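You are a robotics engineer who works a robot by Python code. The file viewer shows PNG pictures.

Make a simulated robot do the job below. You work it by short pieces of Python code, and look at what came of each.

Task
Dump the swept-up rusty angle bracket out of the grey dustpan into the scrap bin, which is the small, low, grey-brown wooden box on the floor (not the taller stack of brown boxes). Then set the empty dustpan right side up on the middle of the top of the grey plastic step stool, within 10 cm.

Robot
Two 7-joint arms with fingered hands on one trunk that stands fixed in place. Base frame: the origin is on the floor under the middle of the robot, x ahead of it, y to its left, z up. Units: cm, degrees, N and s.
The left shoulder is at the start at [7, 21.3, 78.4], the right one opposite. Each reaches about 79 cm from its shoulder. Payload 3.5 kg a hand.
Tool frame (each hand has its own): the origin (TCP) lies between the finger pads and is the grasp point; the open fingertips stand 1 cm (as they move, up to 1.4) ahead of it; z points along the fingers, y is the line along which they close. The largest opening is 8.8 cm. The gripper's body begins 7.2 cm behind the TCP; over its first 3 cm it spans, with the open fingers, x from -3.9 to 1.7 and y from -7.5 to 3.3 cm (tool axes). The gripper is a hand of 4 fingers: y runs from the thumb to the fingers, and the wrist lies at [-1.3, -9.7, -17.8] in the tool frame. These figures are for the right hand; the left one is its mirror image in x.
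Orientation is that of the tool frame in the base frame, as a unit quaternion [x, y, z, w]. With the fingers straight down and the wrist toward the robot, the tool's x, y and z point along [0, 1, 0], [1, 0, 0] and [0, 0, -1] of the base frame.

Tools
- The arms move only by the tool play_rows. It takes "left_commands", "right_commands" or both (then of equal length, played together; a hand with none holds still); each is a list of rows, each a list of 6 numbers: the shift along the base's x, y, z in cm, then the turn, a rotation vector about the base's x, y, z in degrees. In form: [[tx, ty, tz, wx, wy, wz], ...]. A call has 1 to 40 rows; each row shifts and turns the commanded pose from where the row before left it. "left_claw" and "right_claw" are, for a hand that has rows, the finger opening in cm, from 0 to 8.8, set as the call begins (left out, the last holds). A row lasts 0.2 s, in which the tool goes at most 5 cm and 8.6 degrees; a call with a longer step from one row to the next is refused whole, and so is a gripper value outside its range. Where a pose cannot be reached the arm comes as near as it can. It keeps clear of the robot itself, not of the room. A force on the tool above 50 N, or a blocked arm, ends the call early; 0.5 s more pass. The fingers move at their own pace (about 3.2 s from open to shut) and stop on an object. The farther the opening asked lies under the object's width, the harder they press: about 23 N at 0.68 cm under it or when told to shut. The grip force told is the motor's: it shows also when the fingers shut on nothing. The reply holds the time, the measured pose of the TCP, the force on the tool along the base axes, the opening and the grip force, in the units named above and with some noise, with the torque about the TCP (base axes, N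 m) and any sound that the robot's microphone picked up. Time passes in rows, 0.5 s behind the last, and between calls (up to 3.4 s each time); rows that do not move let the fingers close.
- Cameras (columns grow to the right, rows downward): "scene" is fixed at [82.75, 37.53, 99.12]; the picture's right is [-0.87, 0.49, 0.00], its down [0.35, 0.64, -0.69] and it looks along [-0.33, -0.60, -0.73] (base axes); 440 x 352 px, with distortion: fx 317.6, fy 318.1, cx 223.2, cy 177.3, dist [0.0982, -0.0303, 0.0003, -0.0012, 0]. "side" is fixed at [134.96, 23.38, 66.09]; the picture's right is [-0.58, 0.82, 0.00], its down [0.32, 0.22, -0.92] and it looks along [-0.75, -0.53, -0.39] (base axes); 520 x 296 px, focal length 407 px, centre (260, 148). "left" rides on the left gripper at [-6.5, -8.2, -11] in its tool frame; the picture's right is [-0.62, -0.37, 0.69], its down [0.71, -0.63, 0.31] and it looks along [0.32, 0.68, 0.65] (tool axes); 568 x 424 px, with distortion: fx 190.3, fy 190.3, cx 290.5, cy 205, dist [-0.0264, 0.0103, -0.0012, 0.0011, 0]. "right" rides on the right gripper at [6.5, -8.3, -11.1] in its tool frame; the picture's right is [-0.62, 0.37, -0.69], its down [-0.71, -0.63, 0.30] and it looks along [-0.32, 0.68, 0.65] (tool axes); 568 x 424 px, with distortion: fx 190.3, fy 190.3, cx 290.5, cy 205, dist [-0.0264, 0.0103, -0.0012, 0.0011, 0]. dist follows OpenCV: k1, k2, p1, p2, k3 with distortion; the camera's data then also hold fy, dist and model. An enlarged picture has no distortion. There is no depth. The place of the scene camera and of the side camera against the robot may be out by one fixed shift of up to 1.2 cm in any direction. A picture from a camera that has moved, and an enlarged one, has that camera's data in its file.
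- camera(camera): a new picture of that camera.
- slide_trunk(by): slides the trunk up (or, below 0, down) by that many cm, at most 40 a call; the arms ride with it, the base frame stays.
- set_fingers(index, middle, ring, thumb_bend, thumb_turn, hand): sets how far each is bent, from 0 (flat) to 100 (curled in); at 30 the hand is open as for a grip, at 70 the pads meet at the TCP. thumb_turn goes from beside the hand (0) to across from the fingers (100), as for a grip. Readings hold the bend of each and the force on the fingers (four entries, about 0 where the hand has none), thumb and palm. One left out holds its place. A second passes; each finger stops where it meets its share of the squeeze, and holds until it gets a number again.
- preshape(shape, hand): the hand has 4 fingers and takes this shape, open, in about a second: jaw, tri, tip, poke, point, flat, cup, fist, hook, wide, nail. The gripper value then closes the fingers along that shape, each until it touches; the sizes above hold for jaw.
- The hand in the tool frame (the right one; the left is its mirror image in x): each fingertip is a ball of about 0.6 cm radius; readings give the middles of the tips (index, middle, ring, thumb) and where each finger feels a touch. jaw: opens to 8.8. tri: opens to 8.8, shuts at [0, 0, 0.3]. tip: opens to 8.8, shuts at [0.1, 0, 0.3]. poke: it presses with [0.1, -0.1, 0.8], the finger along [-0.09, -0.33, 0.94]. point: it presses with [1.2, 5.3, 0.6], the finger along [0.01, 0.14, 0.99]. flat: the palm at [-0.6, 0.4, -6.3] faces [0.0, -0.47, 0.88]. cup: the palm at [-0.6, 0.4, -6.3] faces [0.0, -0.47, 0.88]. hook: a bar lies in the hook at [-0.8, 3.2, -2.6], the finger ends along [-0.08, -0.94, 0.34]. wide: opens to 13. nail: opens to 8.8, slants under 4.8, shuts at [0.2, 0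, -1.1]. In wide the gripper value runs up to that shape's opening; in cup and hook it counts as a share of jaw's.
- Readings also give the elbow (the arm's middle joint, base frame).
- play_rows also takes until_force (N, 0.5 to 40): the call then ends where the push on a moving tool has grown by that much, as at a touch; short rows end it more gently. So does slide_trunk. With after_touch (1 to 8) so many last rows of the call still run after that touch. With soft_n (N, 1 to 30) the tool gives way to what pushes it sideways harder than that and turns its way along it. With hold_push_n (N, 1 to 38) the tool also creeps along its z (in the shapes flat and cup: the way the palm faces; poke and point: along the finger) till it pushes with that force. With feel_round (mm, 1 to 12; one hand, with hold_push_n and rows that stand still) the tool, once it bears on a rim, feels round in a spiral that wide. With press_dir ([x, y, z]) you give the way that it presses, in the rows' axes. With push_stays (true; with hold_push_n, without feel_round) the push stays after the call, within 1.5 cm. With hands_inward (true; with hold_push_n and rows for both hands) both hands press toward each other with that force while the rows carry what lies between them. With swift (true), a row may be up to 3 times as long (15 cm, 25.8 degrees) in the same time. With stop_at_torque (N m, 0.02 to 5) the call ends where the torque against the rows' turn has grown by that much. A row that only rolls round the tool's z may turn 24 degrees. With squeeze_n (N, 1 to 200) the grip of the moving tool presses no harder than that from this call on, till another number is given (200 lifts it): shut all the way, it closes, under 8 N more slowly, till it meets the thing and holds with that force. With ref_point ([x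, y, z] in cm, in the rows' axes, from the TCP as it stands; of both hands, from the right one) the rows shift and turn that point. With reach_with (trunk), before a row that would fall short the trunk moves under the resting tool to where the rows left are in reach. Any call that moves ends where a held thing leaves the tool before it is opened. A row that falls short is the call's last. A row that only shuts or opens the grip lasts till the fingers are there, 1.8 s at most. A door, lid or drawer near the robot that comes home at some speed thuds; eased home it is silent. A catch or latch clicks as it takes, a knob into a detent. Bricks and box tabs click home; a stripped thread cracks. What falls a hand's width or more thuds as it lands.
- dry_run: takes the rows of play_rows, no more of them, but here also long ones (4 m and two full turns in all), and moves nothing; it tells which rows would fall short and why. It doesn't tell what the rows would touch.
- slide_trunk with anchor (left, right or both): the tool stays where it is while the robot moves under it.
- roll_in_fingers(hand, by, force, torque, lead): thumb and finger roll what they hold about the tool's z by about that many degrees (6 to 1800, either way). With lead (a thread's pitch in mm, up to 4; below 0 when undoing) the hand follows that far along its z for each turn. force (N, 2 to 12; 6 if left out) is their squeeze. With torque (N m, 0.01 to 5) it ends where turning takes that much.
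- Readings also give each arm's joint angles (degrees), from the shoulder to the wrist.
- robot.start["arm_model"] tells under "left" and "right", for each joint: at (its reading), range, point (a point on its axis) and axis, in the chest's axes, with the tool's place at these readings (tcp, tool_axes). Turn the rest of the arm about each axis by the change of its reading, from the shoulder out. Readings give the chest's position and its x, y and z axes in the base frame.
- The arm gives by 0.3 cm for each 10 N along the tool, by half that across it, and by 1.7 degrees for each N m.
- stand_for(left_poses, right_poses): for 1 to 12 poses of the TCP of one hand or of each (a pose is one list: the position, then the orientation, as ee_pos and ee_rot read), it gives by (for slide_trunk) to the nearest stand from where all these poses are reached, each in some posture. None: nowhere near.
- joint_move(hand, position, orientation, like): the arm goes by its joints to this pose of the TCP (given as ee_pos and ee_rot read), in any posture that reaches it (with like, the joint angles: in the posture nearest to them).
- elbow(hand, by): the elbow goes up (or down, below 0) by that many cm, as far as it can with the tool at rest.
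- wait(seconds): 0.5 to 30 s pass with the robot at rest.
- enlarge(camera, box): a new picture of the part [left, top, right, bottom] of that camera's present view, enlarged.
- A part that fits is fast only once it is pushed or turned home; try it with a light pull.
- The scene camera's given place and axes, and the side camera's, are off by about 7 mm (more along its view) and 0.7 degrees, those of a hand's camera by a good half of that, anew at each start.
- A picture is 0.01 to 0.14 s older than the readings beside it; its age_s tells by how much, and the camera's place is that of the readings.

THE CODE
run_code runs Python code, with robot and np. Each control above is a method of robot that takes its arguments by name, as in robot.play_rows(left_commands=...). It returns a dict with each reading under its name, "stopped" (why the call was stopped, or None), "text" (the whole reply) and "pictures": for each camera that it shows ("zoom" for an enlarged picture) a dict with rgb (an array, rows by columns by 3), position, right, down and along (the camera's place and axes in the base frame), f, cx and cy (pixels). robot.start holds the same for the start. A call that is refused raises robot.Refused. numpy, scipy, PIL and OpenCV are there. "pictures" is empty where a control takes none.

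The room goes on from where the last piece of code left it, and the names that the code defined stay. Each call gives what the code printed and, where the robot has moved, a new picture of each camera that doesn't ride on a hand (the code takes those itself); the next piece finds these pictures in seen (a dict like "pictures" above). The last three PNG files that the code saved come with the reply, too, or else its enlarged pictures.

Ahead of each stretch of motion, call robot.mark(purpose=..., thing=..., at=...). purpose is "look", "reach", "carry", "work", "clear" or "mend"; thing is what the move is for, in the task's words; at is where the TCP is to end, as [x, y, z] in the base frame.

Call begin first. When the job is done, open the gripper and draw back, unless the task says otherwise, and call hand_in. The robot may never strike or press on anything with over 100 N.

Request:
begin()

```text
The code runs in /workdir/runs/start0.
time: 0.0
left_ee_pos: [48.95, -1.77, 47.54]
left_ee_rot: [0.707, 0.707, 0.0, -0.002]
left_wrist_force: [-0.1, 0.3, 0.1]
left_ft_torque: [0.03, 0.02, 0.01]
left_grip_width: 8.75
left_grip_force: 0.1
left_shape: jaw
left_bend: [30.0, 30.0, 30.0, 30.0, 97.0]
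left_finger forces: [0.0, 0.0, 0.0, 0.1, 0.0, 0.1]
left_fingertips: [[-0.46, 4.84, 0.15], [0.91, 5.01, 0.34], [2.36, 4.95, 0.02], [-0.02, -5.05, 0.17]]
left_joint angles: [109.0, -5.2, 51.9, 99.9, 56.7, 23.7, 14.2]
left_elbow: [35.11, 16.51, 86.14]
right_ee_pos: [27.31, -37.09, 47.74]
right_ee_rot: [0.707, 0.707, 0.001, -0.001]
right_wrist_force: [-0.3, -0.2, 0.6]
right_ft_torque: [0.01, -0.01, 0.0]
right_grip_width: 8.76
right_grip_force: 0.1
right_shape: jaw
right_bend: [30.0, 30.0, 30.0, 30.0, 97.0]
right_finger forces: [0.0, 0.0, 0.0, 0.1, 0.0, 0.0]
right_fingertips: [[0.52, 4.93, 0.18], [-0.9, 5.07, 0.29], [-2.27, 5.0, -0.06], [0.09, -5.0, 0.06]]
right_joint angles: [119.1, 34.7, -57.5, 144.1, -78.4, 26.2, -88.0]
right_elbow: [27.54, -40.11, 88.12]
trunk travel left (down, up): [-34.7, 49.3]
chest position: [0.17, -0.23, 78.49]
chest axes: [[1.0, 0.0002, -0.0028], [-0.0002, 1.0, 0.0016], [0.0028, -0.0016, 1.0]]
at 0 s; pictures: scene, side
```

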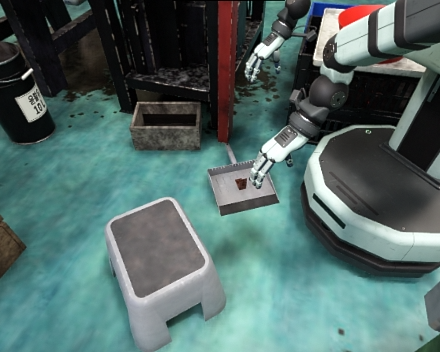

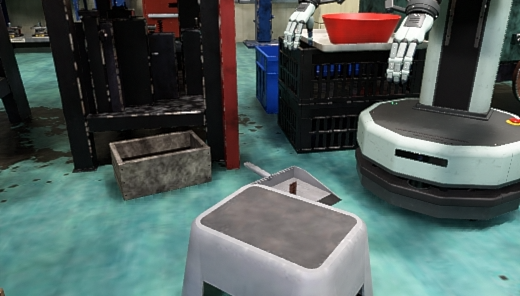

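```python
from PIL import Image
import json
print({k:(v if k!='pictures' else list(v.keys())) for k,v in robot.start.items() if k not in ('text',)})
def save(p,name,scale=1):
    im=Image.fromarray(np.asarray(p['rgb']).astype(np.uint8))
    if scale!=1: im=im.resize((im.width*scale,im.height*scale),Image.LANCZOS)
    im.save(name)
def meta(p): return {k:v for k,v in p.items() if k!='rgb'}
for k,p in robot.start['pictures'].items(): print(k,meta(p))
Z={}
Z['s_pan']=robot.enlarge(camera='scene',box=[195,135,295,225])['pictures']['zoom']
Z['d_pan']=robot.enlarge(camera='side',box=[235,145,355,220])['pictures']['zoom']
for k in Z: save(Z[k],k+'.png'); print(k,meta(Z[k]),Z[k]['rgb'].shape)
```

```text
{'stopped': None, 'time': 0.0, 'left_ee_pos': [48.95, -1.77, 47.54], 'left_ee_rot': [0.707, 0.707, 0.0, -0.002], 'left_wrist_force': [-0.1, 0.3, 0.1], 'left_ft_torque': [0.03, 0.02, 0.01], 'left_grip_width': 8.75, 'left_grip_force': 0.1, 'left_shape': 'jaw', 'left_bend': [30.0, 30.0, 30.0, 30.0, 97.0], 'left_finger forces': [0.0, 0.0, 0.0, 0.1, 0.0, 0.1], 'left_fingertips': [[-0.46, 4.84, 0.15], [0.91, 5.01, 0.34], [2.36, 4.95, 0.02], [-0.02, -5.05, 0.17]], 'left_joint angles': [109.0, -5.2, 51.9, 99.9, 56.7, 23.7, 14.2], 'left_elbow': [35.11, 16.51, 86.14], 'right_ee_pos': [27.31, -37.09, 47.74], 'right_ee_rot': [0.707, 0.707, 0.001, -0.001], 'right_wrist_force': [-0.3, -0.2, 0.6], 'right_ft_torque': [0.01, -0.01, 0.0], 'right_grip_width': 8.76, 'right_grip_force': 0.1, 'right_shape': 'jaw', 'right_bend': [30.0, 30.0, 30.0, 30.0, 97.0], 'right_finger forces': [0.0, 0.0, 0.0, 0.1, 0.0, 0.0], 'right_fingertips': [[0.52, 4.93, 0.18], [-0.9, 5.07, 0.29], [-2.27, 5.0, -0.06], [0.09, -5.0, 0.06]], 'right_joint angles': [119.1, 34.7, -57.5, 144.1, -78.4, 26.2, -88.0], 'right_elbow':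 [27.54, -40.11, 88.12], 'trunk travel left (down, up)': [-34.7, 49.3], 'chest position': [0.17, -0.23, 78.49], 'chest axes': [[1.0, 0.0002, -0.0028], [-0.0002, 1.0, 0.0016], [0.0028, -0.0016, 1.0]], 'pictures': ['scene', 'right', 'left', 'side'], 'arm_model': {'left': {'at': [109.01, -5.19, 51.89, 99.93, 56.69, 23.69, 14.2], 'range': [[-66.0, 170.0], [-23.0, 147.0], [-147.0, 147.0], [2.0, 144.0], [-84.0, 84.0], [-115.0, 115.0], [-172.0, 172.0]], 'point': [[6.78, 14.67, 0.01], [6.78, 21.42, 0.0], [15.11, 20.62, 2.9], [34.93, 16.5, 7.91], [37.05, -0.93, -5.92], [38.81, -0.23, -12.9], [42.14, -0.24, -17.28]], 'axis': [[0.0, -1.0, 0.0016], [-0.3284, 0.0015, 0.9445], [-0.9407, 0.0899, -0.3272], [0.3111, 0.6135, -0.7258], [0.9499, -0.2238, 0.218], [-0.1948, -0.9698, -0.1467], [-0.6054, 0.0012, 0.7959]], 'slides': [False, False, False, False, False, False, False], 'tcp': [48.58, -1.52, -30.64], 'tool_axes': [[-0.0004, 1.0, -0.0019], [1.0, 0.0004, 0.0044], [0.0044, -0.0019, -1.0]]}, 'right': {'at': [119.07, 34.74, -57.53, 144.05, -78.42, 26.22, -87.98], 'range': [[-66.0, 170.0], [-23.0, 147.0], [-147.0, 147.0], [2.0, 144.0], [-84.0, 84.0], [-115.0, 115.0], [-172.0, 172.0]], 'point': [[6.78, -14.41, 0.06], [6.78, -21.16, 0.07], [13.13, -26.2, 3.63], [27.49, -39.97, 9.91], [13.42, -41.38, -7.4], [17.26, -38.18, -12.64], [20.59, -38.18, -17.02]], 'axis': [[0.0, -1.0, 0.0016], [0.4882, -0.0014, -0.8727], [0.7171, -0.5692, 0.4021], [0.6789, 0.4402, -0.5876], [-0.2935, 0.8963, 0.3324], [-0.7956, -0.0362, -0.6048], [0.6052, 0.0005, -0.7961]], 'slides': [False, False, False, False, False, False, False], 'tcp': [27.02, -36.92, -30.38], 'tool_axes': [[-0.0011, 1.0, -0.0002], [1.0, 0.0011, 0.0042], [0.0042, -0.0002, -1.0]]}}}
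scene {'position': array([82.75, 37.53, 99.12]), 'right': array([-0.8738,  0.4863,  0.    ]), 'down': array([ 0.3538,  0.6358, -0.686 ]), 'along': array([-0.3336, -0.5994, -0.7276]), 'f': 317.6, 'cx': 223.2, 'cy': 177.3, 'fy': 318.1, 'dist': array([ 0.0982, -0.0303,  0.0003, -0.0012,  0.    ]), 'model': 'radial', 'age_s': 0.042}
right {'position': array([ 18.92, -30.53,  58.96]), 'right': array([ 0.3702, -0.6207,  0.6911]), 'down': array([-0.629 , -0.715 , -0.3052]), 'along': array([ 0.6836, -0.3217, -0.6552]), 'f': 190.3, 'cx': 290.5, 'cy': 205.0, 'fy': 190.3, 'dist': array([-0.0264,  0.0103, -0.0012,  0.0011,  0.    ]), 'model': 'radial', 'age_s': 0.027}
left {'position': array([40.65, -8.17, 58.45]), 'right': array([-0.3685, -0.6195, -0.693 ]), 'down': array([-0.6315,  0.7139, -0.3025]), 'along': array([ 0.6822,  0.3262, -0.6544]), 'f': 190.3, 'cx': 290.5, 'cy': 205.0, 'fy': 190.3, 'dist': array([-0.0264,  0.0103, -0.0012,  0.0011,  0.    ]), 'model': 'radial', 'age_s': 0.047}
side {'position': array([134.96,  23.38,  66.09]), 'right': array([-0.5754,  0.8179,  0.    ]), 'down': array([ 0.3169,  0.2229, -0.9219]), 'along': array([-0.754 , -0.5305, -0.3875]), 'f': 406.6, 'cx': 260.0, 'cy': 148.0, 'age_s': 0.023}
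s_pan {'position': array([82.75, 37.53, 99.12]), 'right': array([-0.8738,  0.4863,  0.    ]), 'down': array([ 0.3538,  0.6358, -0.686 ]), 'along': array([-0.3336, -0.5994, -0.7276]), 'f': 1241.8, 'cx': 135.1, 'cy': 164.8, 'age_s': 0.042} (351, 440, 3)
d_pan {'position': array([134.96,  23.38,  66.09]), 'right': array([-0.5754,  0.8179,  0.    ]), 'down': array([ 0.3169,  0.2229, -0.9219]), 'along': array([-0.754 , -0.5305, -0.3875]), 'f': 1604.8, 'cx': 121.9, 'cy': 11.8, 'age_s': 0.023} (296, 520, 3)
at 0 s; pictures: s_pan.png, d_pan.png
```

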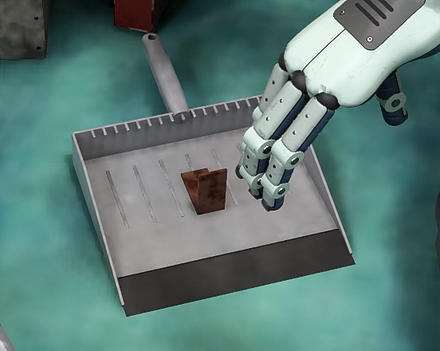

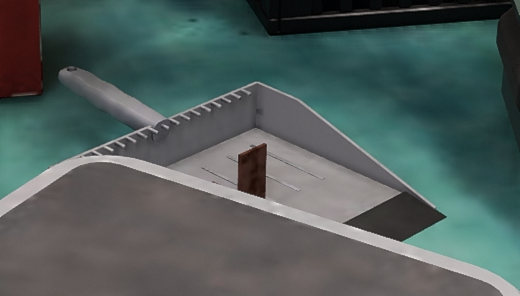

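```python
S=robot.start['pictures']
save(S['right'],'r0.png',2); save(S['left'],'l0.png',2); save(S['scene'],'s0.png',3)
```

```text
at 0 s; pictures: r0.png, l0.png, s0.png
```

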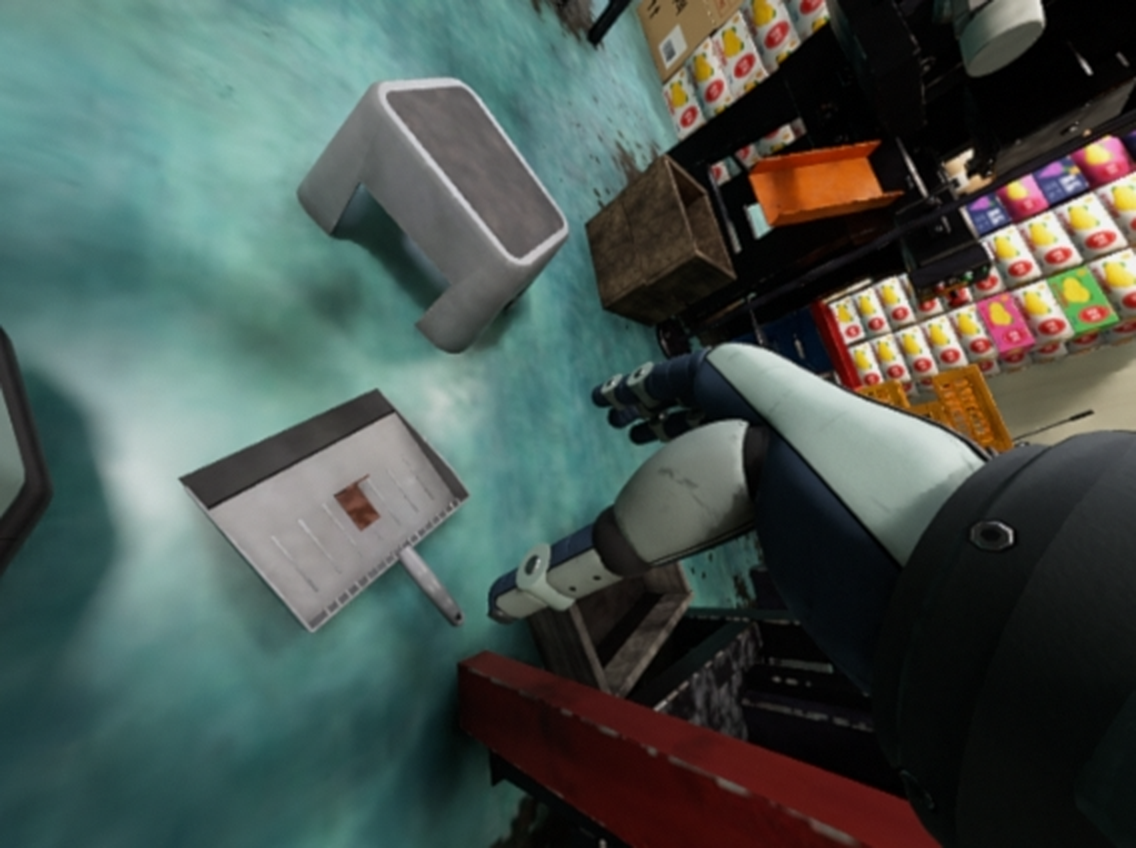

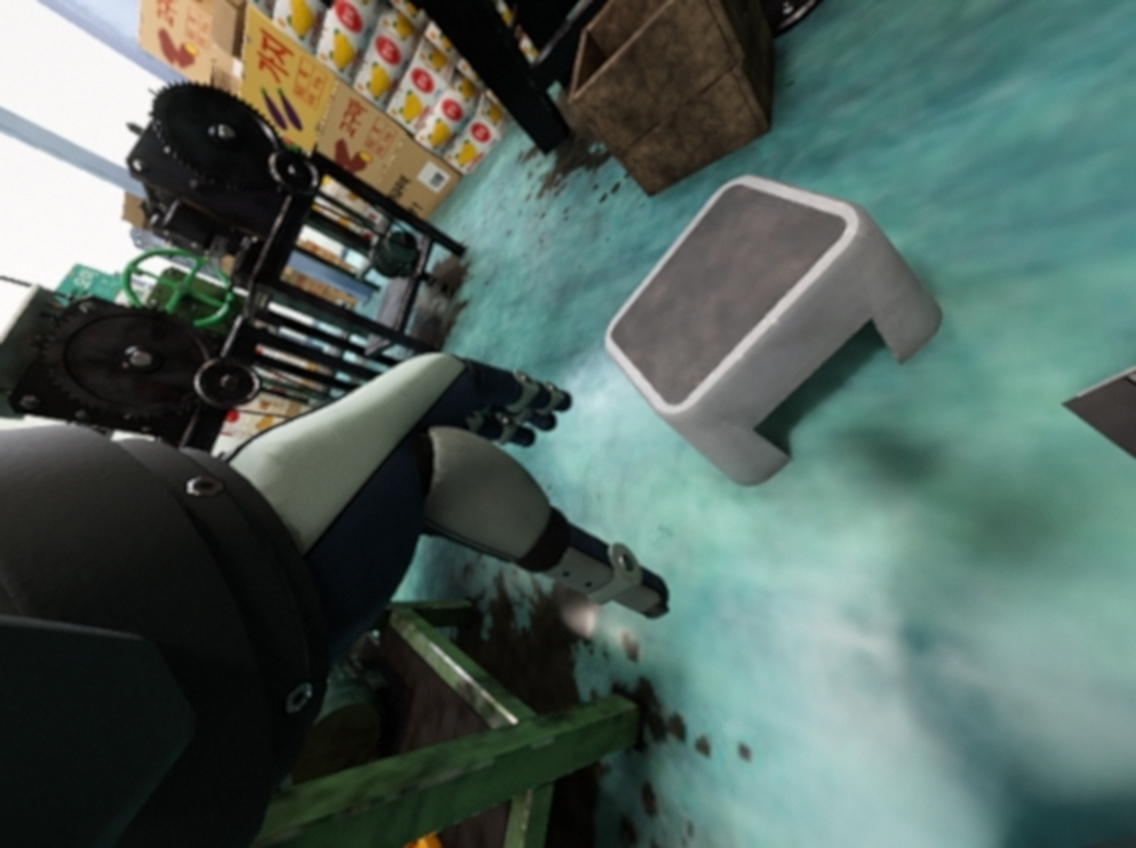

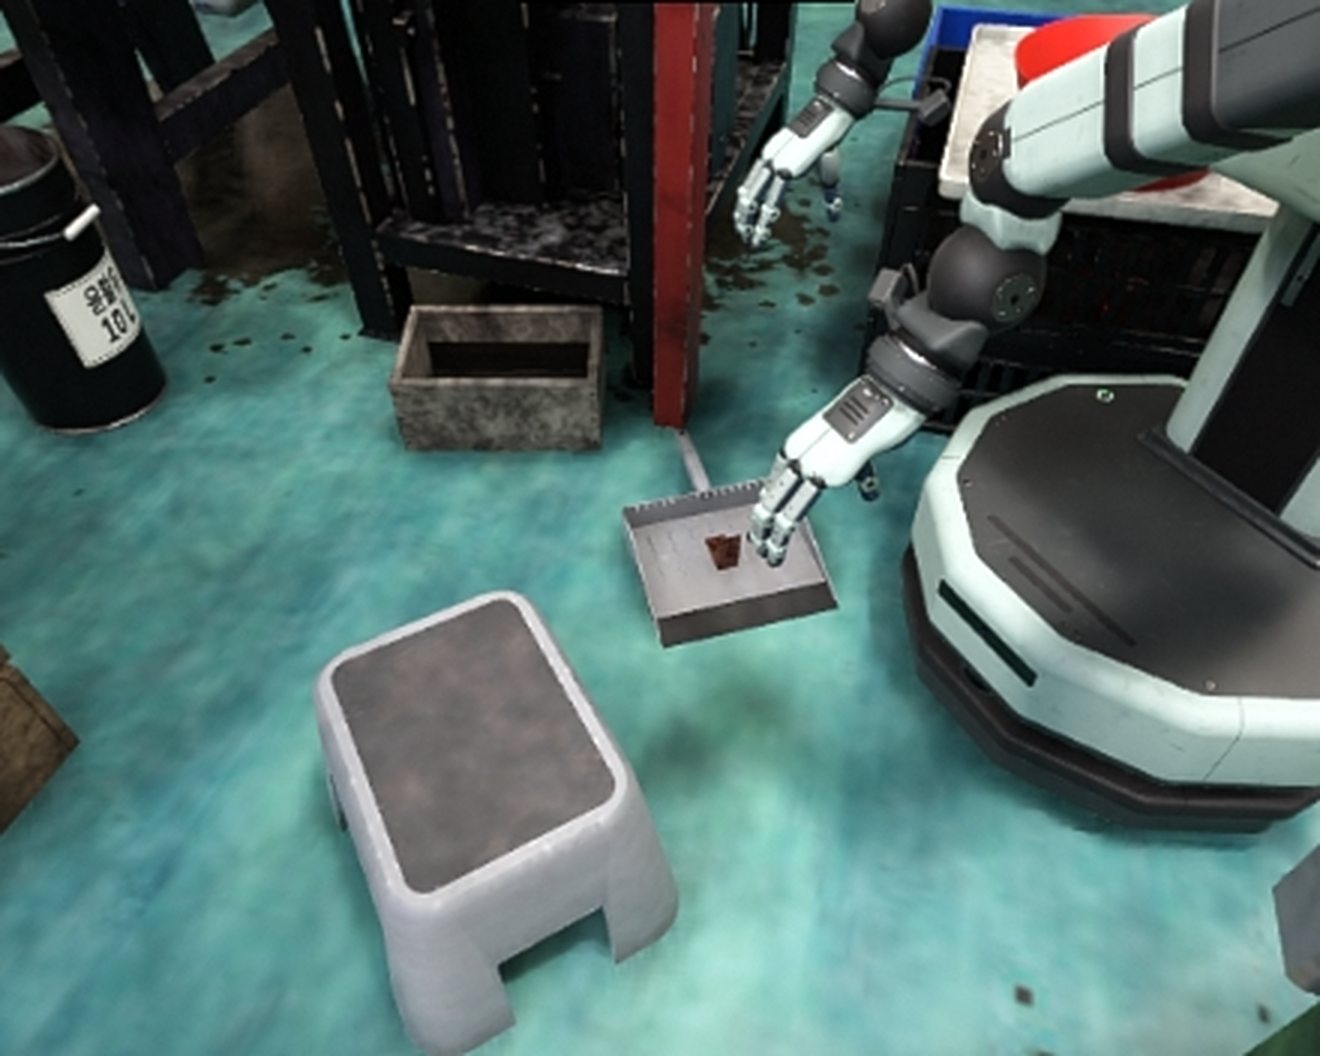

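```python
import cv2
from PIL import ImageDraw
from scipy.spatial.transform import Rotation as Rot
def ray(p,u,v):
    f=p['f']; fy=p.get('fy',f)
    if 'dist' in p and p['dist'] is not None:
        K=np.array([[f,0,p['cx']],[0,fy,p['cy']],[0,0,1.]])
        x,y=cv2.undistortPoints(np.array([[[u,v]]],float),K,np.array(p['dist'],float))[0,0]
    else: x,y=(u-p['cx'])/f,(v-p['cy'])/fy
    d=x*np.array(p['right'])+y*np.array(p['down'])+np.array(p['along'])
    return np.array(p['position'],float),d/np.linalg.norm(d)
def onz(p,u,v,z=0):
    o,d=ray(p,u,v); return o+d*(z-o[2])/d[2]
def proj(p,P):
    P=np.atleast_2d(np.array(P,float))-np.array(p['position'])
    c=np.stack([P@np.array(p['right']),P@np.array(p['down']),P@np.array(p['along'])],1)
    f=p['f']; fy=p.get('fy',f)
    K=np.array([[f,0,p['cx']],[0,fy,p['cy']],[0,0,1.]])
    d=np.array(p['dist'],float) if 'dist' in p and p['dist'] is not None else np.zeros(5)
    return cv2.projectPoints(c,np.zeros(3),np.zeros(3),K,d)[0][:,0]
def tri(*obs):
    A=np.zeros((3,3));b=np.zeros(3);R=[]
    for p,u,v in obs:
        o,d=ray(p,u,v);M=np.eye(3)-np.outer(d,d);A+=M;b+=M@o;R.append((o,M))
    X=np.linalg.solve(A,b)
    return X.round(2),[round(float(np.linalg.norm(M@(X-o))),2) for o,M in R]
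def grid(p,name,scale=2,step=50):
    im=Image.fromarray(np.asarray(p['rgb']).astype(np.uint8))
    w,h=im.size
    im=im.resize((w*scale,h*scale),Image.LANCZOS); d=ImageDraw.Draw(im)
    for x in range(0,w,step):
        d.line([(x*scale,0),(x*scale,8)],fill='yellow'); d.text((x*scale+2,8),str(x),fill='yellow')
    for y in range(0,h,step):
        d.line([(0,y*scale),(8,y*scale)],fill='yellow'); d.text((10,y*scale),str(y),fill='yellow')
    im.save(name)
Z['r_pan']=robot.enlarge(camera='right',box=[80,185,260,325])['pictures']['zoom']
print(Z['r_pan']['rgb'].shape)
for k in ['s_pan','d_pan','r_pan']: save(Z[k],k+'.png',2)
```

```text
(421, 568, 3)
at 0 s; pictures: s_pan.png, d_pan.png, r_pan.png
```

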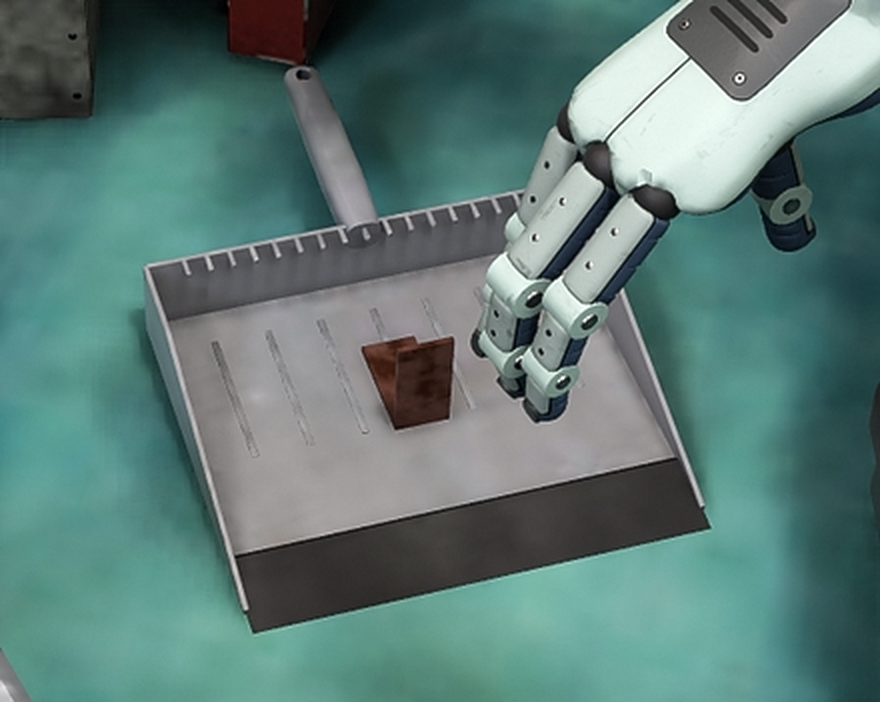

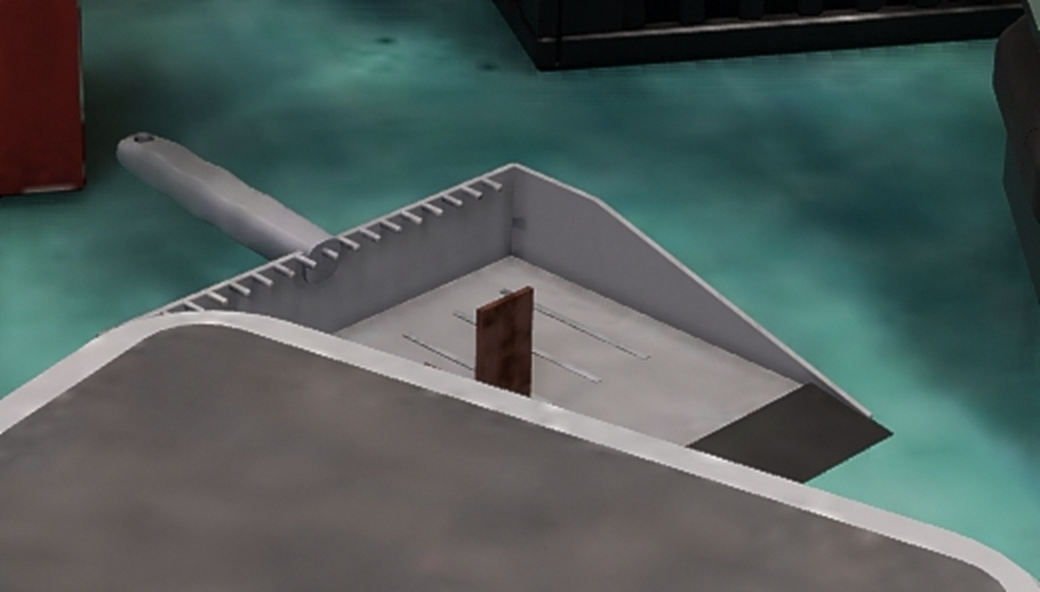

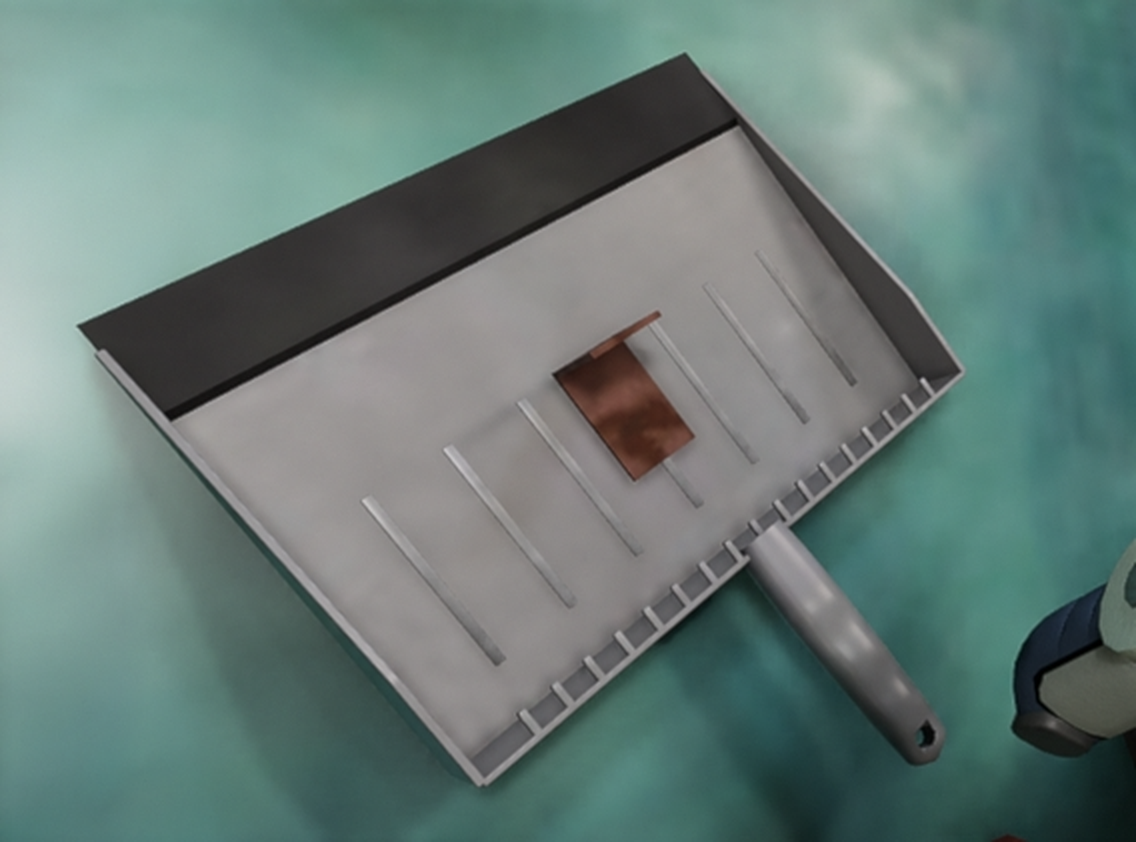

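```python
s,d,r=Z['s_pan'],Z['d_pan'],Z['r_pan']
def h(p,u,v,sc=2): return (p,(u+.5)/sc-.5,(v+.5)/sc-.5)
print('hole',tri(h(s,302,74),h(d,142,138),h(r,927,735)))
print('hole s r',tri(h(s,302,74),h(r,927,735)),'d r',tri(h(d,142,138),h(r,927,735)))
print('root top',tri(h(s,363,222),h(d,325,238),h(r,768,530)))
print('back corner near robot top',tri(h(d,515,165),h(r,481,784)))
print('back corner far top',tri(h(s,146,267),h(r,964,372)))
print('lip near',tri(h(s,711,527),h(d,893,433),h(r,78,326)),onz(*h(r,78,326)),onz(*h(s,711,527)),onz(*h(d,893,433)))
print('lip far',tri(h(s,253,633),h(r,686,53)),onz(*h(r,686,53)),onz(*h(s,253,633)))
print('ramp top near',tri(h(s,675,458),h(d,808,383),h(r,168,412)))
print('ramp top far',tri(h(s,236,555),h(r,736,120)))
print('bracket top near',tri(h(s,453,338),h(d,531,287),h(r,592,354)))
print('bracket top far',tri(h(s,398,349),h(d,479,309),h(r,659,314)))
print('bracket foot far',tri(h(s,362,347),h(r,694,435)))
print('bracket foot near',tri(h(s,415,336),h(r,634,479)))
Z['s_bin']=robot.enlarge(camera='scene',box=[115,60,245,165])['pictures']['zoom']
Z['d_bin']=robot.enlarge(camera='side',box=[65,95,255,205])['pictures']['zoom']
Z['r_bin']=robot.enlarge(camera='right',box=[210,260,420,420])['pictures']['zoom']
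for k in ['s_bin','d_bin','r_bin']: save(Z[k],k+'.png',2)
```

```text
hole (array([ 29.43, -56.32,   5.52]), [0.91, 0.56, 0.64])
hole s r (array([ 29.43, -55.44,   7.03]), [0.5, 0.5]) d r (array([ 29.95, -56.47,   5.26]), [0.3, 0.3])
root top (array([ 32.18, -44.68,   4.95]), [0.85, 0.53, 0.71])
back corner near robot top (array([ 20.58, -42.46,   4.02]), [0.29, 0.29])
back corner far top (array([ 43.55, -47.42,   5.55]), [0.54, 0.54])
lip near (array([ 25.11, -21.32,  -0.33]), [0.82, 0.4, 0.69]) [ 25.66815813 -21.71807543   0.        ] [ 2.43847041e+01 -2.11294216e+01 -1.42108547e-14] [ 26.33601533 -20.70123175   0.        ]
lip far (array([ 48.54, -26.86,   0.57]), [0.62, 0.62]) [ 49.29855136 -27.27891276   0.        ] [ 48.02372054 -26.65382947   0.        ]
ramp top near (array([ 24.43, -25.53,   0.37]), [0.81, 0.42, 0.67])
ramp top far (array([ 47.26, -30.91,   1.45]), [0.61, 0.61])
bracket top near (array([ 33.07, -34.06,   6.1 ]), [0.8, 0.48, 0.66])
bracket top far (array([ 35.9, -34.8,   6.1]), [0.79, 0.49, 0.66])
bracket foot far (array([ 34.55, -40.02,   1.45]), [0.58, 0.58])
bracket foot near (array([ 31.66, -39.34,   1.44]), [0.6, 0.6])
at 0 s; pictures: s_bin.png, d_bin.png, r_bin.png
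```

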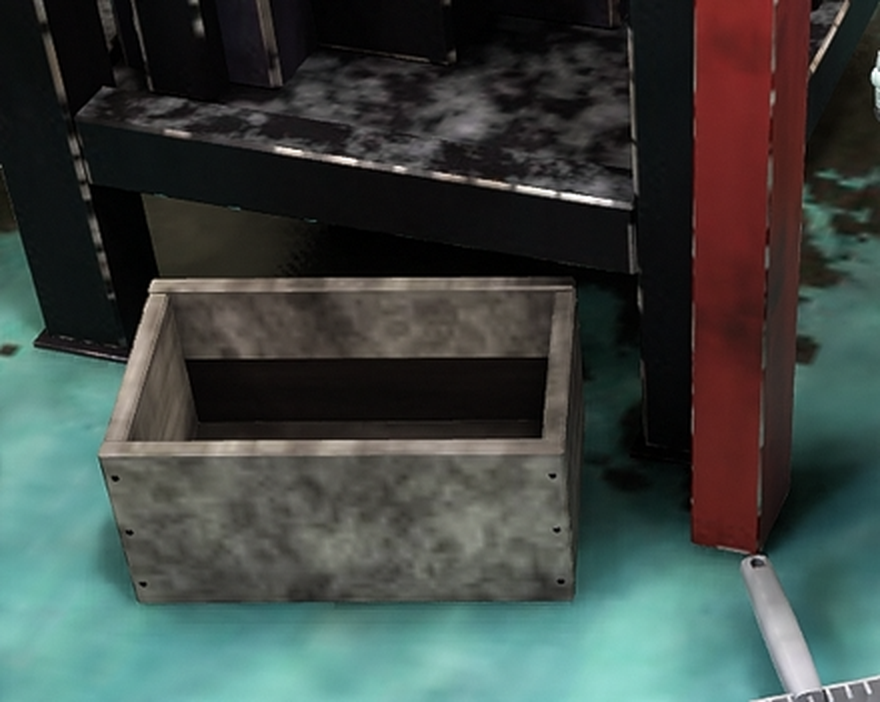

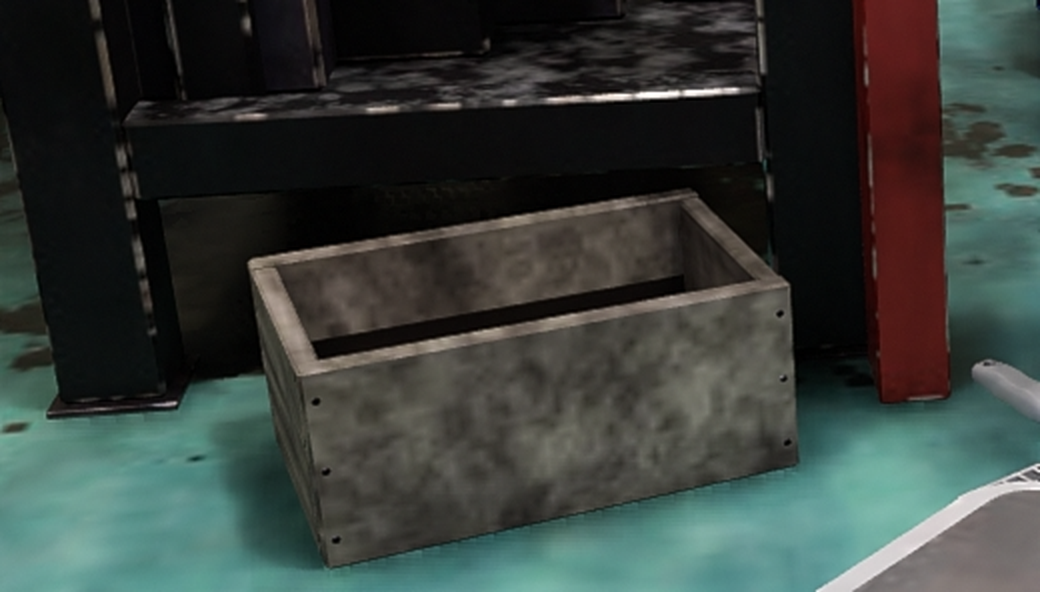

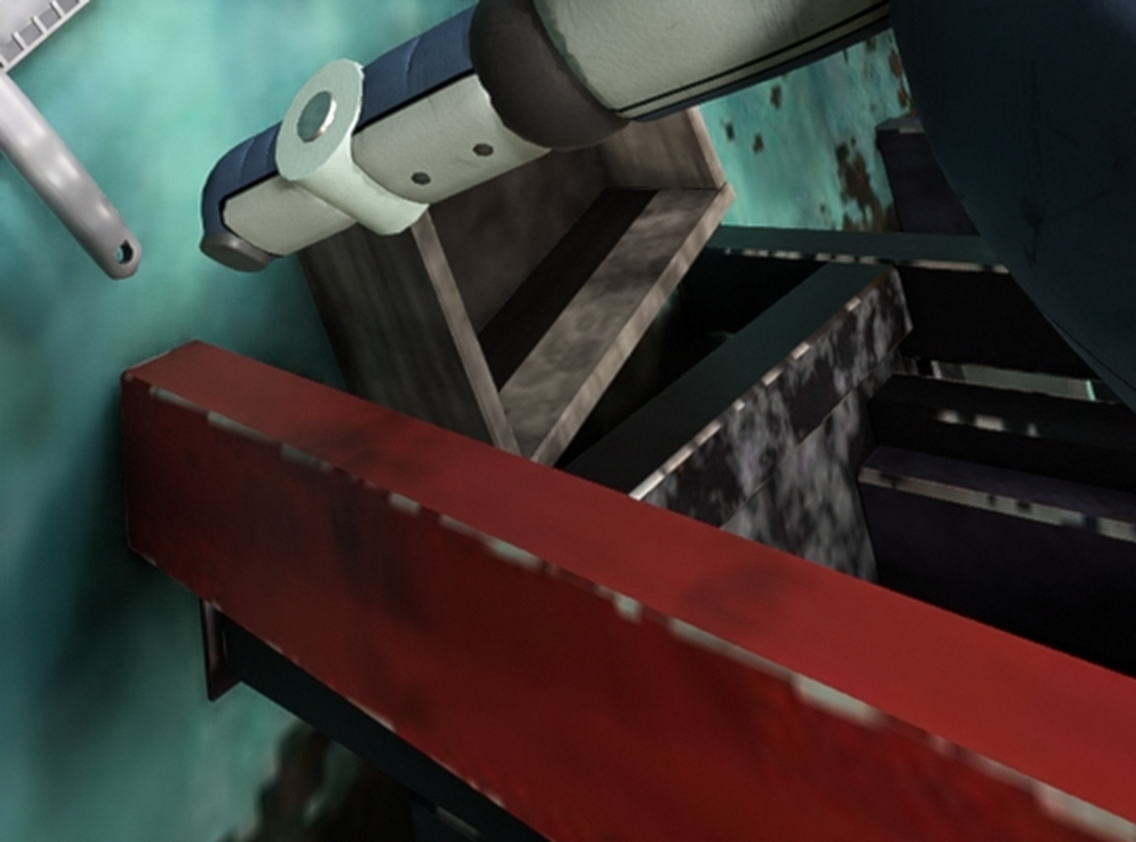

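```python
sb,db,rb=Z['s_bin'],Z['d_bin'],Z['r_bin']
print('bin top front-left',tri(h(sb,99,456),h(db,299,376)))
print('bin top front-right',tri(h(sb,565,456),h(db,789,285)))
print('bin top back-left',tri(h(sb,151,280),h(db,249,261),h(rb,735,193)))
print('bin top back-right',tri(h(sb,575,277),h(db,692,189)))
print('bin bot front-left',tri(h(sb,138,602),h(db,330,567)),onz(*h(sb,138,602)),onz(*h(db,330,567)))
print('bin bot front-right',tri(h(sb,574,601),h(db,798,464)),onz(*h(sb,574,601)),onz(*h(db,798,464)))
print('post',[onz(*h(sb,*q)).round(1) for q in [(692,544),(757,555),(789,490)]],[onz(*h(rb,*q)).round(1) for q in [(196,340),(122,376),(128,549)]],[onz(*h(db,*q)).round(1) for q in [(881,403),(950,398)]])
print('shelf L',tri(h(sb,78,120),h(db,127,125),h(rb,893,268)),'shelf R',tri(h(sb,633,207),h(db,759,91)))
print('leg L',onz(*h(sb,35,345)),onz(*h(sb,128,360)),'leg R',onz(*h(sb,640,455)),onz(*h(sb,690,462)))
Z['s_st']=robot.enlarge(camera='scene',box=[75,185,275,352])['pictures']['zoom']
Z['d_st']=robot.enlarge(camera='side',box=[170,170,390,296])['pictures']['zoom']
Z['l_st']=robot.enlarge(camera='left',box=[280,75,500,250])['pictures']['zoom']
Z['r_st']=robot.enlarge(camera='right',box=[130,25,330,185])['pictures']['zoom']
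for k in ['r_st','s_st','d_st','l_st']: save(Z[k],k+'.png',2)
```

```text
bin top front-left (array([ 63.96, -82.2 ,  10.24]), [0.05, 0.05])
bin top front-right (array([ 37.1 , -66.93,  10.55]), [0.14, 0.14])
bin top back-left (array([ 56.08, -96.65,  12.46]), [1.09, 0.82, 0.64])
bin top back-right (array([ 27.2 , -85.31,  10.45]), [0.0, 0.0])
bin bot front-left (array([ 63.94, -82.09,  -2.77]), [0.06, 0.06]) [ 64.45660748 -78.92456256   0.        ] [ 66.82402824 -77.73918558   0.        ]
bin bot front-right (array([ 37.02, -67.14,  -2.61]), [0.02, 0.02]) [ 38.19496257 -64.42671283   0.        ] [ 40.72284113 -63.73400489   0.        ]
post [array([ 28.2, -65.8,  -0. ]), array([ 24.8, -62.5,   0. ]), array([ 19.2, -67.7,   0. ])] [array([ 29.7, -66.2,   0. ]), array([ 26.3, -63. ,   0. ]), array([ 20.3, -68.4,   0. ])] [array([ 30.5, -65.1,   0. ]), array([ 27.2, -61.7,   0. ])]
shelf L (array([  56.42, -107.49,   19.81]), [1.11, 0.83, 0.69]) shelf R (array([ 24.75, -80.36,  18.2 ]), [0.04, 0.04])
leg L [  61.83276856 -111.90560622    0.        ] [  56.0940222  -106.43974449    0.        ] leg R [ 26.77442805 -76.5433014    0.        ] [ 23.93575898 -74.01499713   0.        ]
at 0 s; pictures: s_st.png, d_st.png, l_st.png
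```

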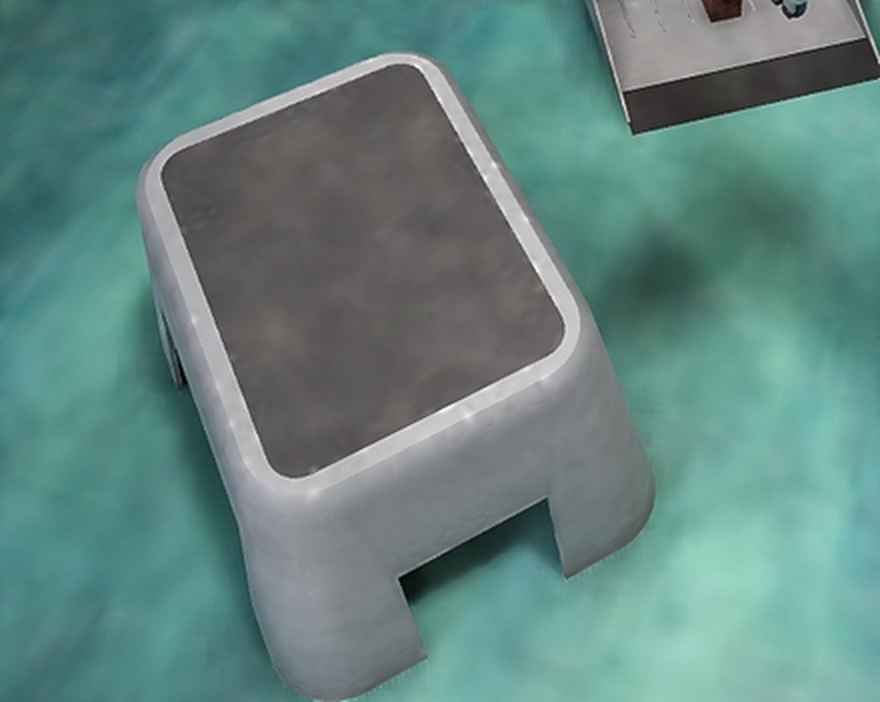

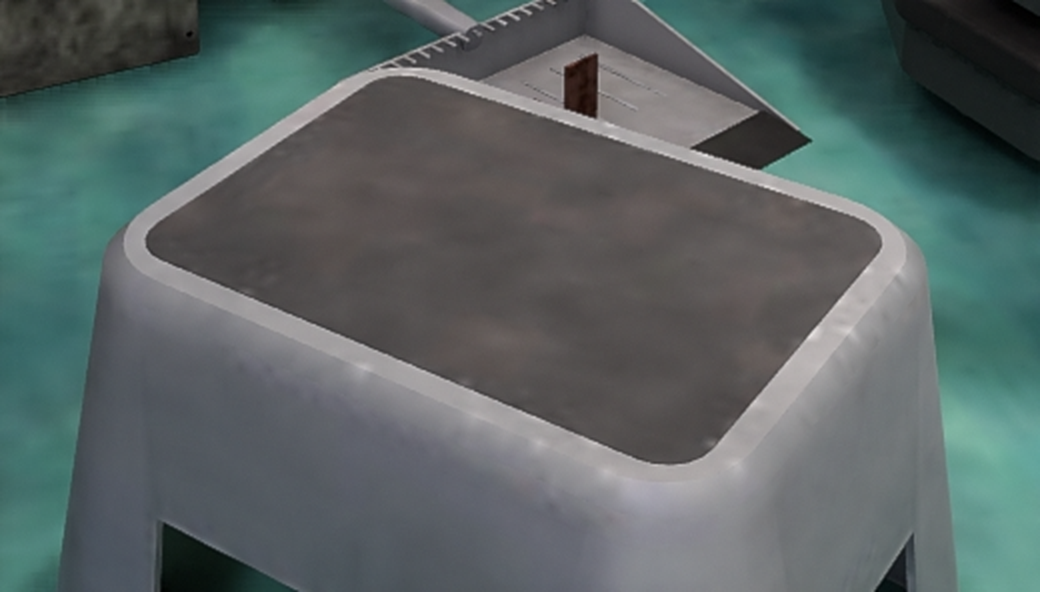

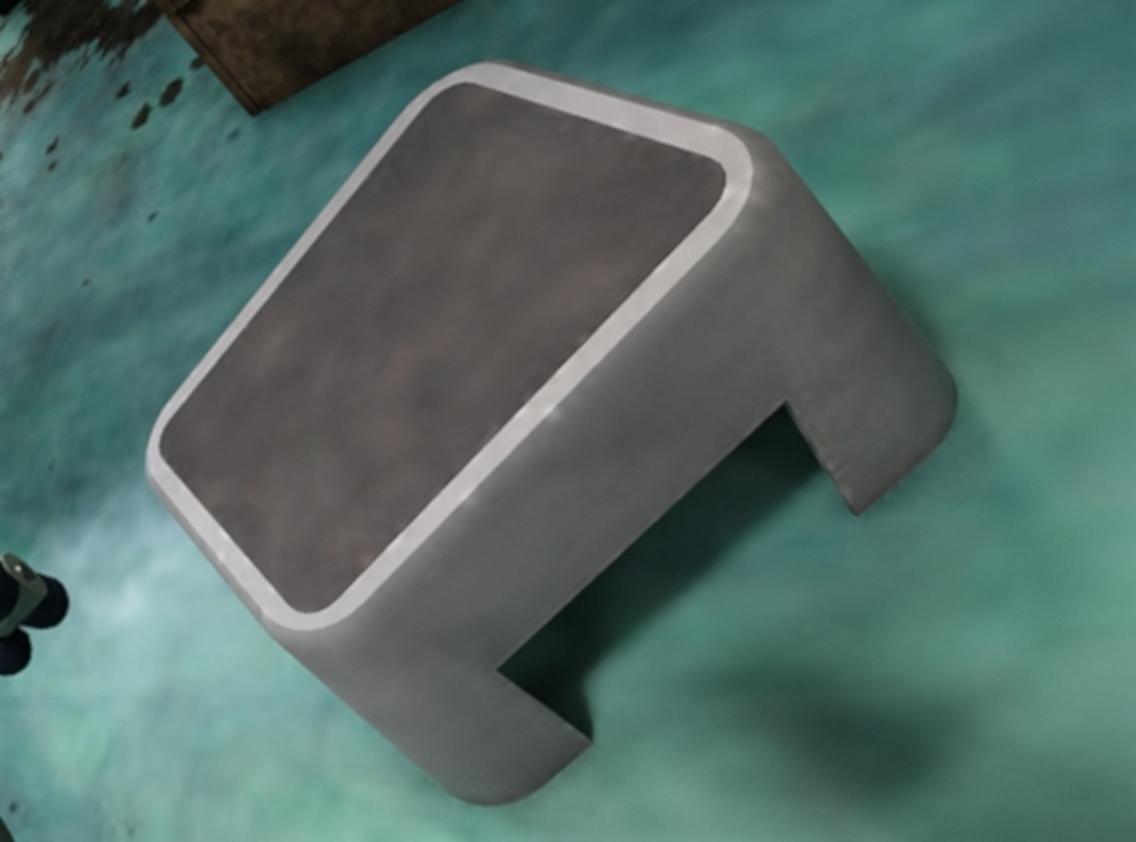

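View /workdir/runs/start0/r_st.png

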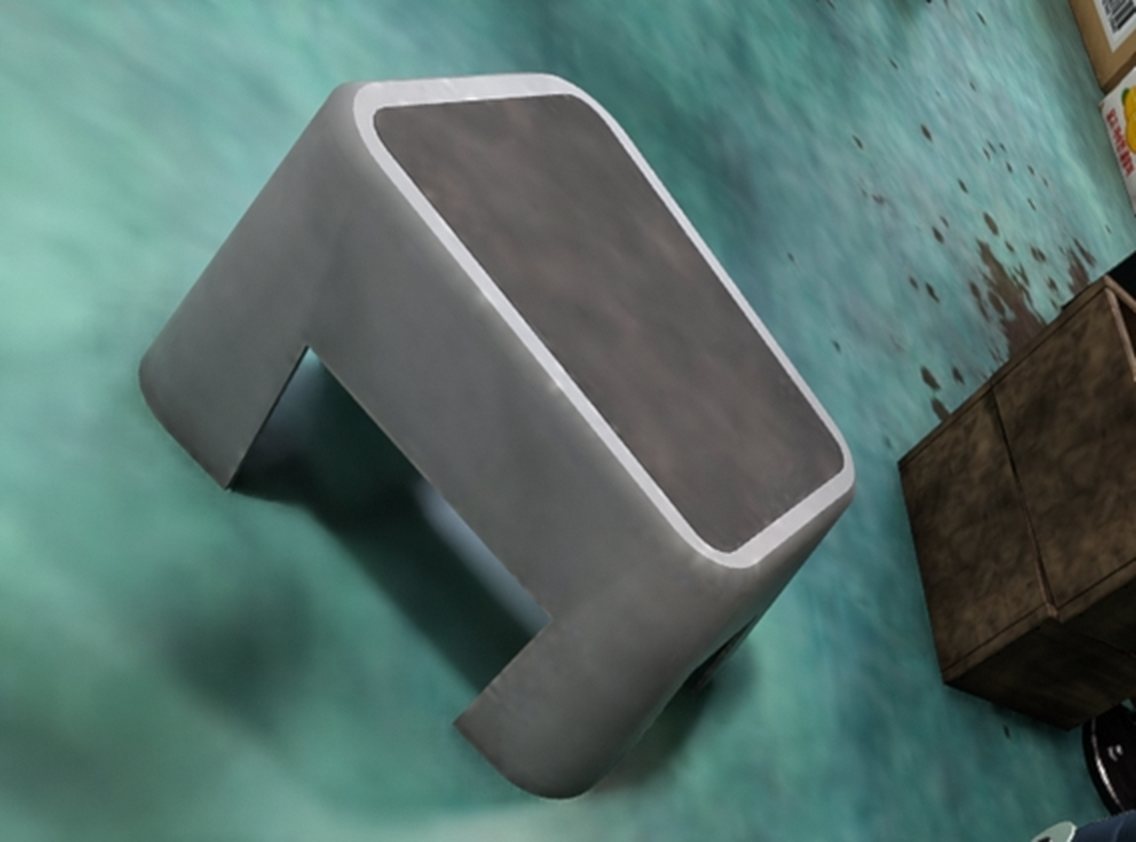

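```python
Z['s_rh']=robot.enlarge(camera='scene',box=[230,35,305,95])['pictures']['zoom']
Z['d_rh']=robot.enlarge(camera='side',box=[260,5,350,56])['pictures']['zoom']
Z['d_lh']=robot.enlarge(camera='side',box=[360,35,455,89])['pictures']['zoom']
st=robot.start
def tips(st,hand):
    R=Rot.from_quat(st[hand+'_ee_rot']); return R.apply(np.array(st[hand+'_fingertips']))+np.array(st[hand+'_ee_pos'])
def overlay(p,pts,name,scale=2,lines=(),col='red'):
    im=Image.fromarray(np.asarray(p['rgb']).astype(np.uint8)); im=im.resize((im.width*scale,im.height*scale),Image.LANCZOS); dr=ImageDraw.Draw(im)
    if len(pts):
        for i,(u,v) in enumerate((proj(p,pts)+.5)*scale-.5):
            dr.ellipse([u-3,v-3,u+3,v+3],outline=col); dr.text((u+5,v),str(i),fill='yellow')
    for L in lines:
        q=(proj(p,L)+.5)*scale-.5; dr.line([tuple(x) for x in q],fill='yellow')
    im.save(name)
overlay(Z['s_rh'],tips(st,'right'),'a.png');overlay(Z['d_rh'],tips(st,'right'),'b.png');overlay(Z['d_lh'],tips(st,'left'),'c.png')
for k,hd in [('s_rh','right'),('d_rh','right'),('d_lh','left'),('s_pan','left')]: print(k,((proj(Z[k],tips(st,hd))+.5)*2-.5).round(0).tolist(), Z[k]['f'])
```

```text
s_rh [[229.0, 532.0], [196.0, 513.0], [172.0, 477.0], [531.0, 428.0]] 1883.2
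d_rh [[407.0, 491.0], [355.0, 491.0], [310.0, 471.0], [585.0, 436.0]] 2349.4
d_lh [[303.0, 469.0], [373.0, 490.0], [456.0, 483.0], [492.0, 379.0]] 2225.7
s_pan [[479.0, 329.0], [500.0, 366.0], [530.0, 391.0], [767.0, 221.0]] 1241.8
at 0 s; pictures: a.png, b.png, c.png
```

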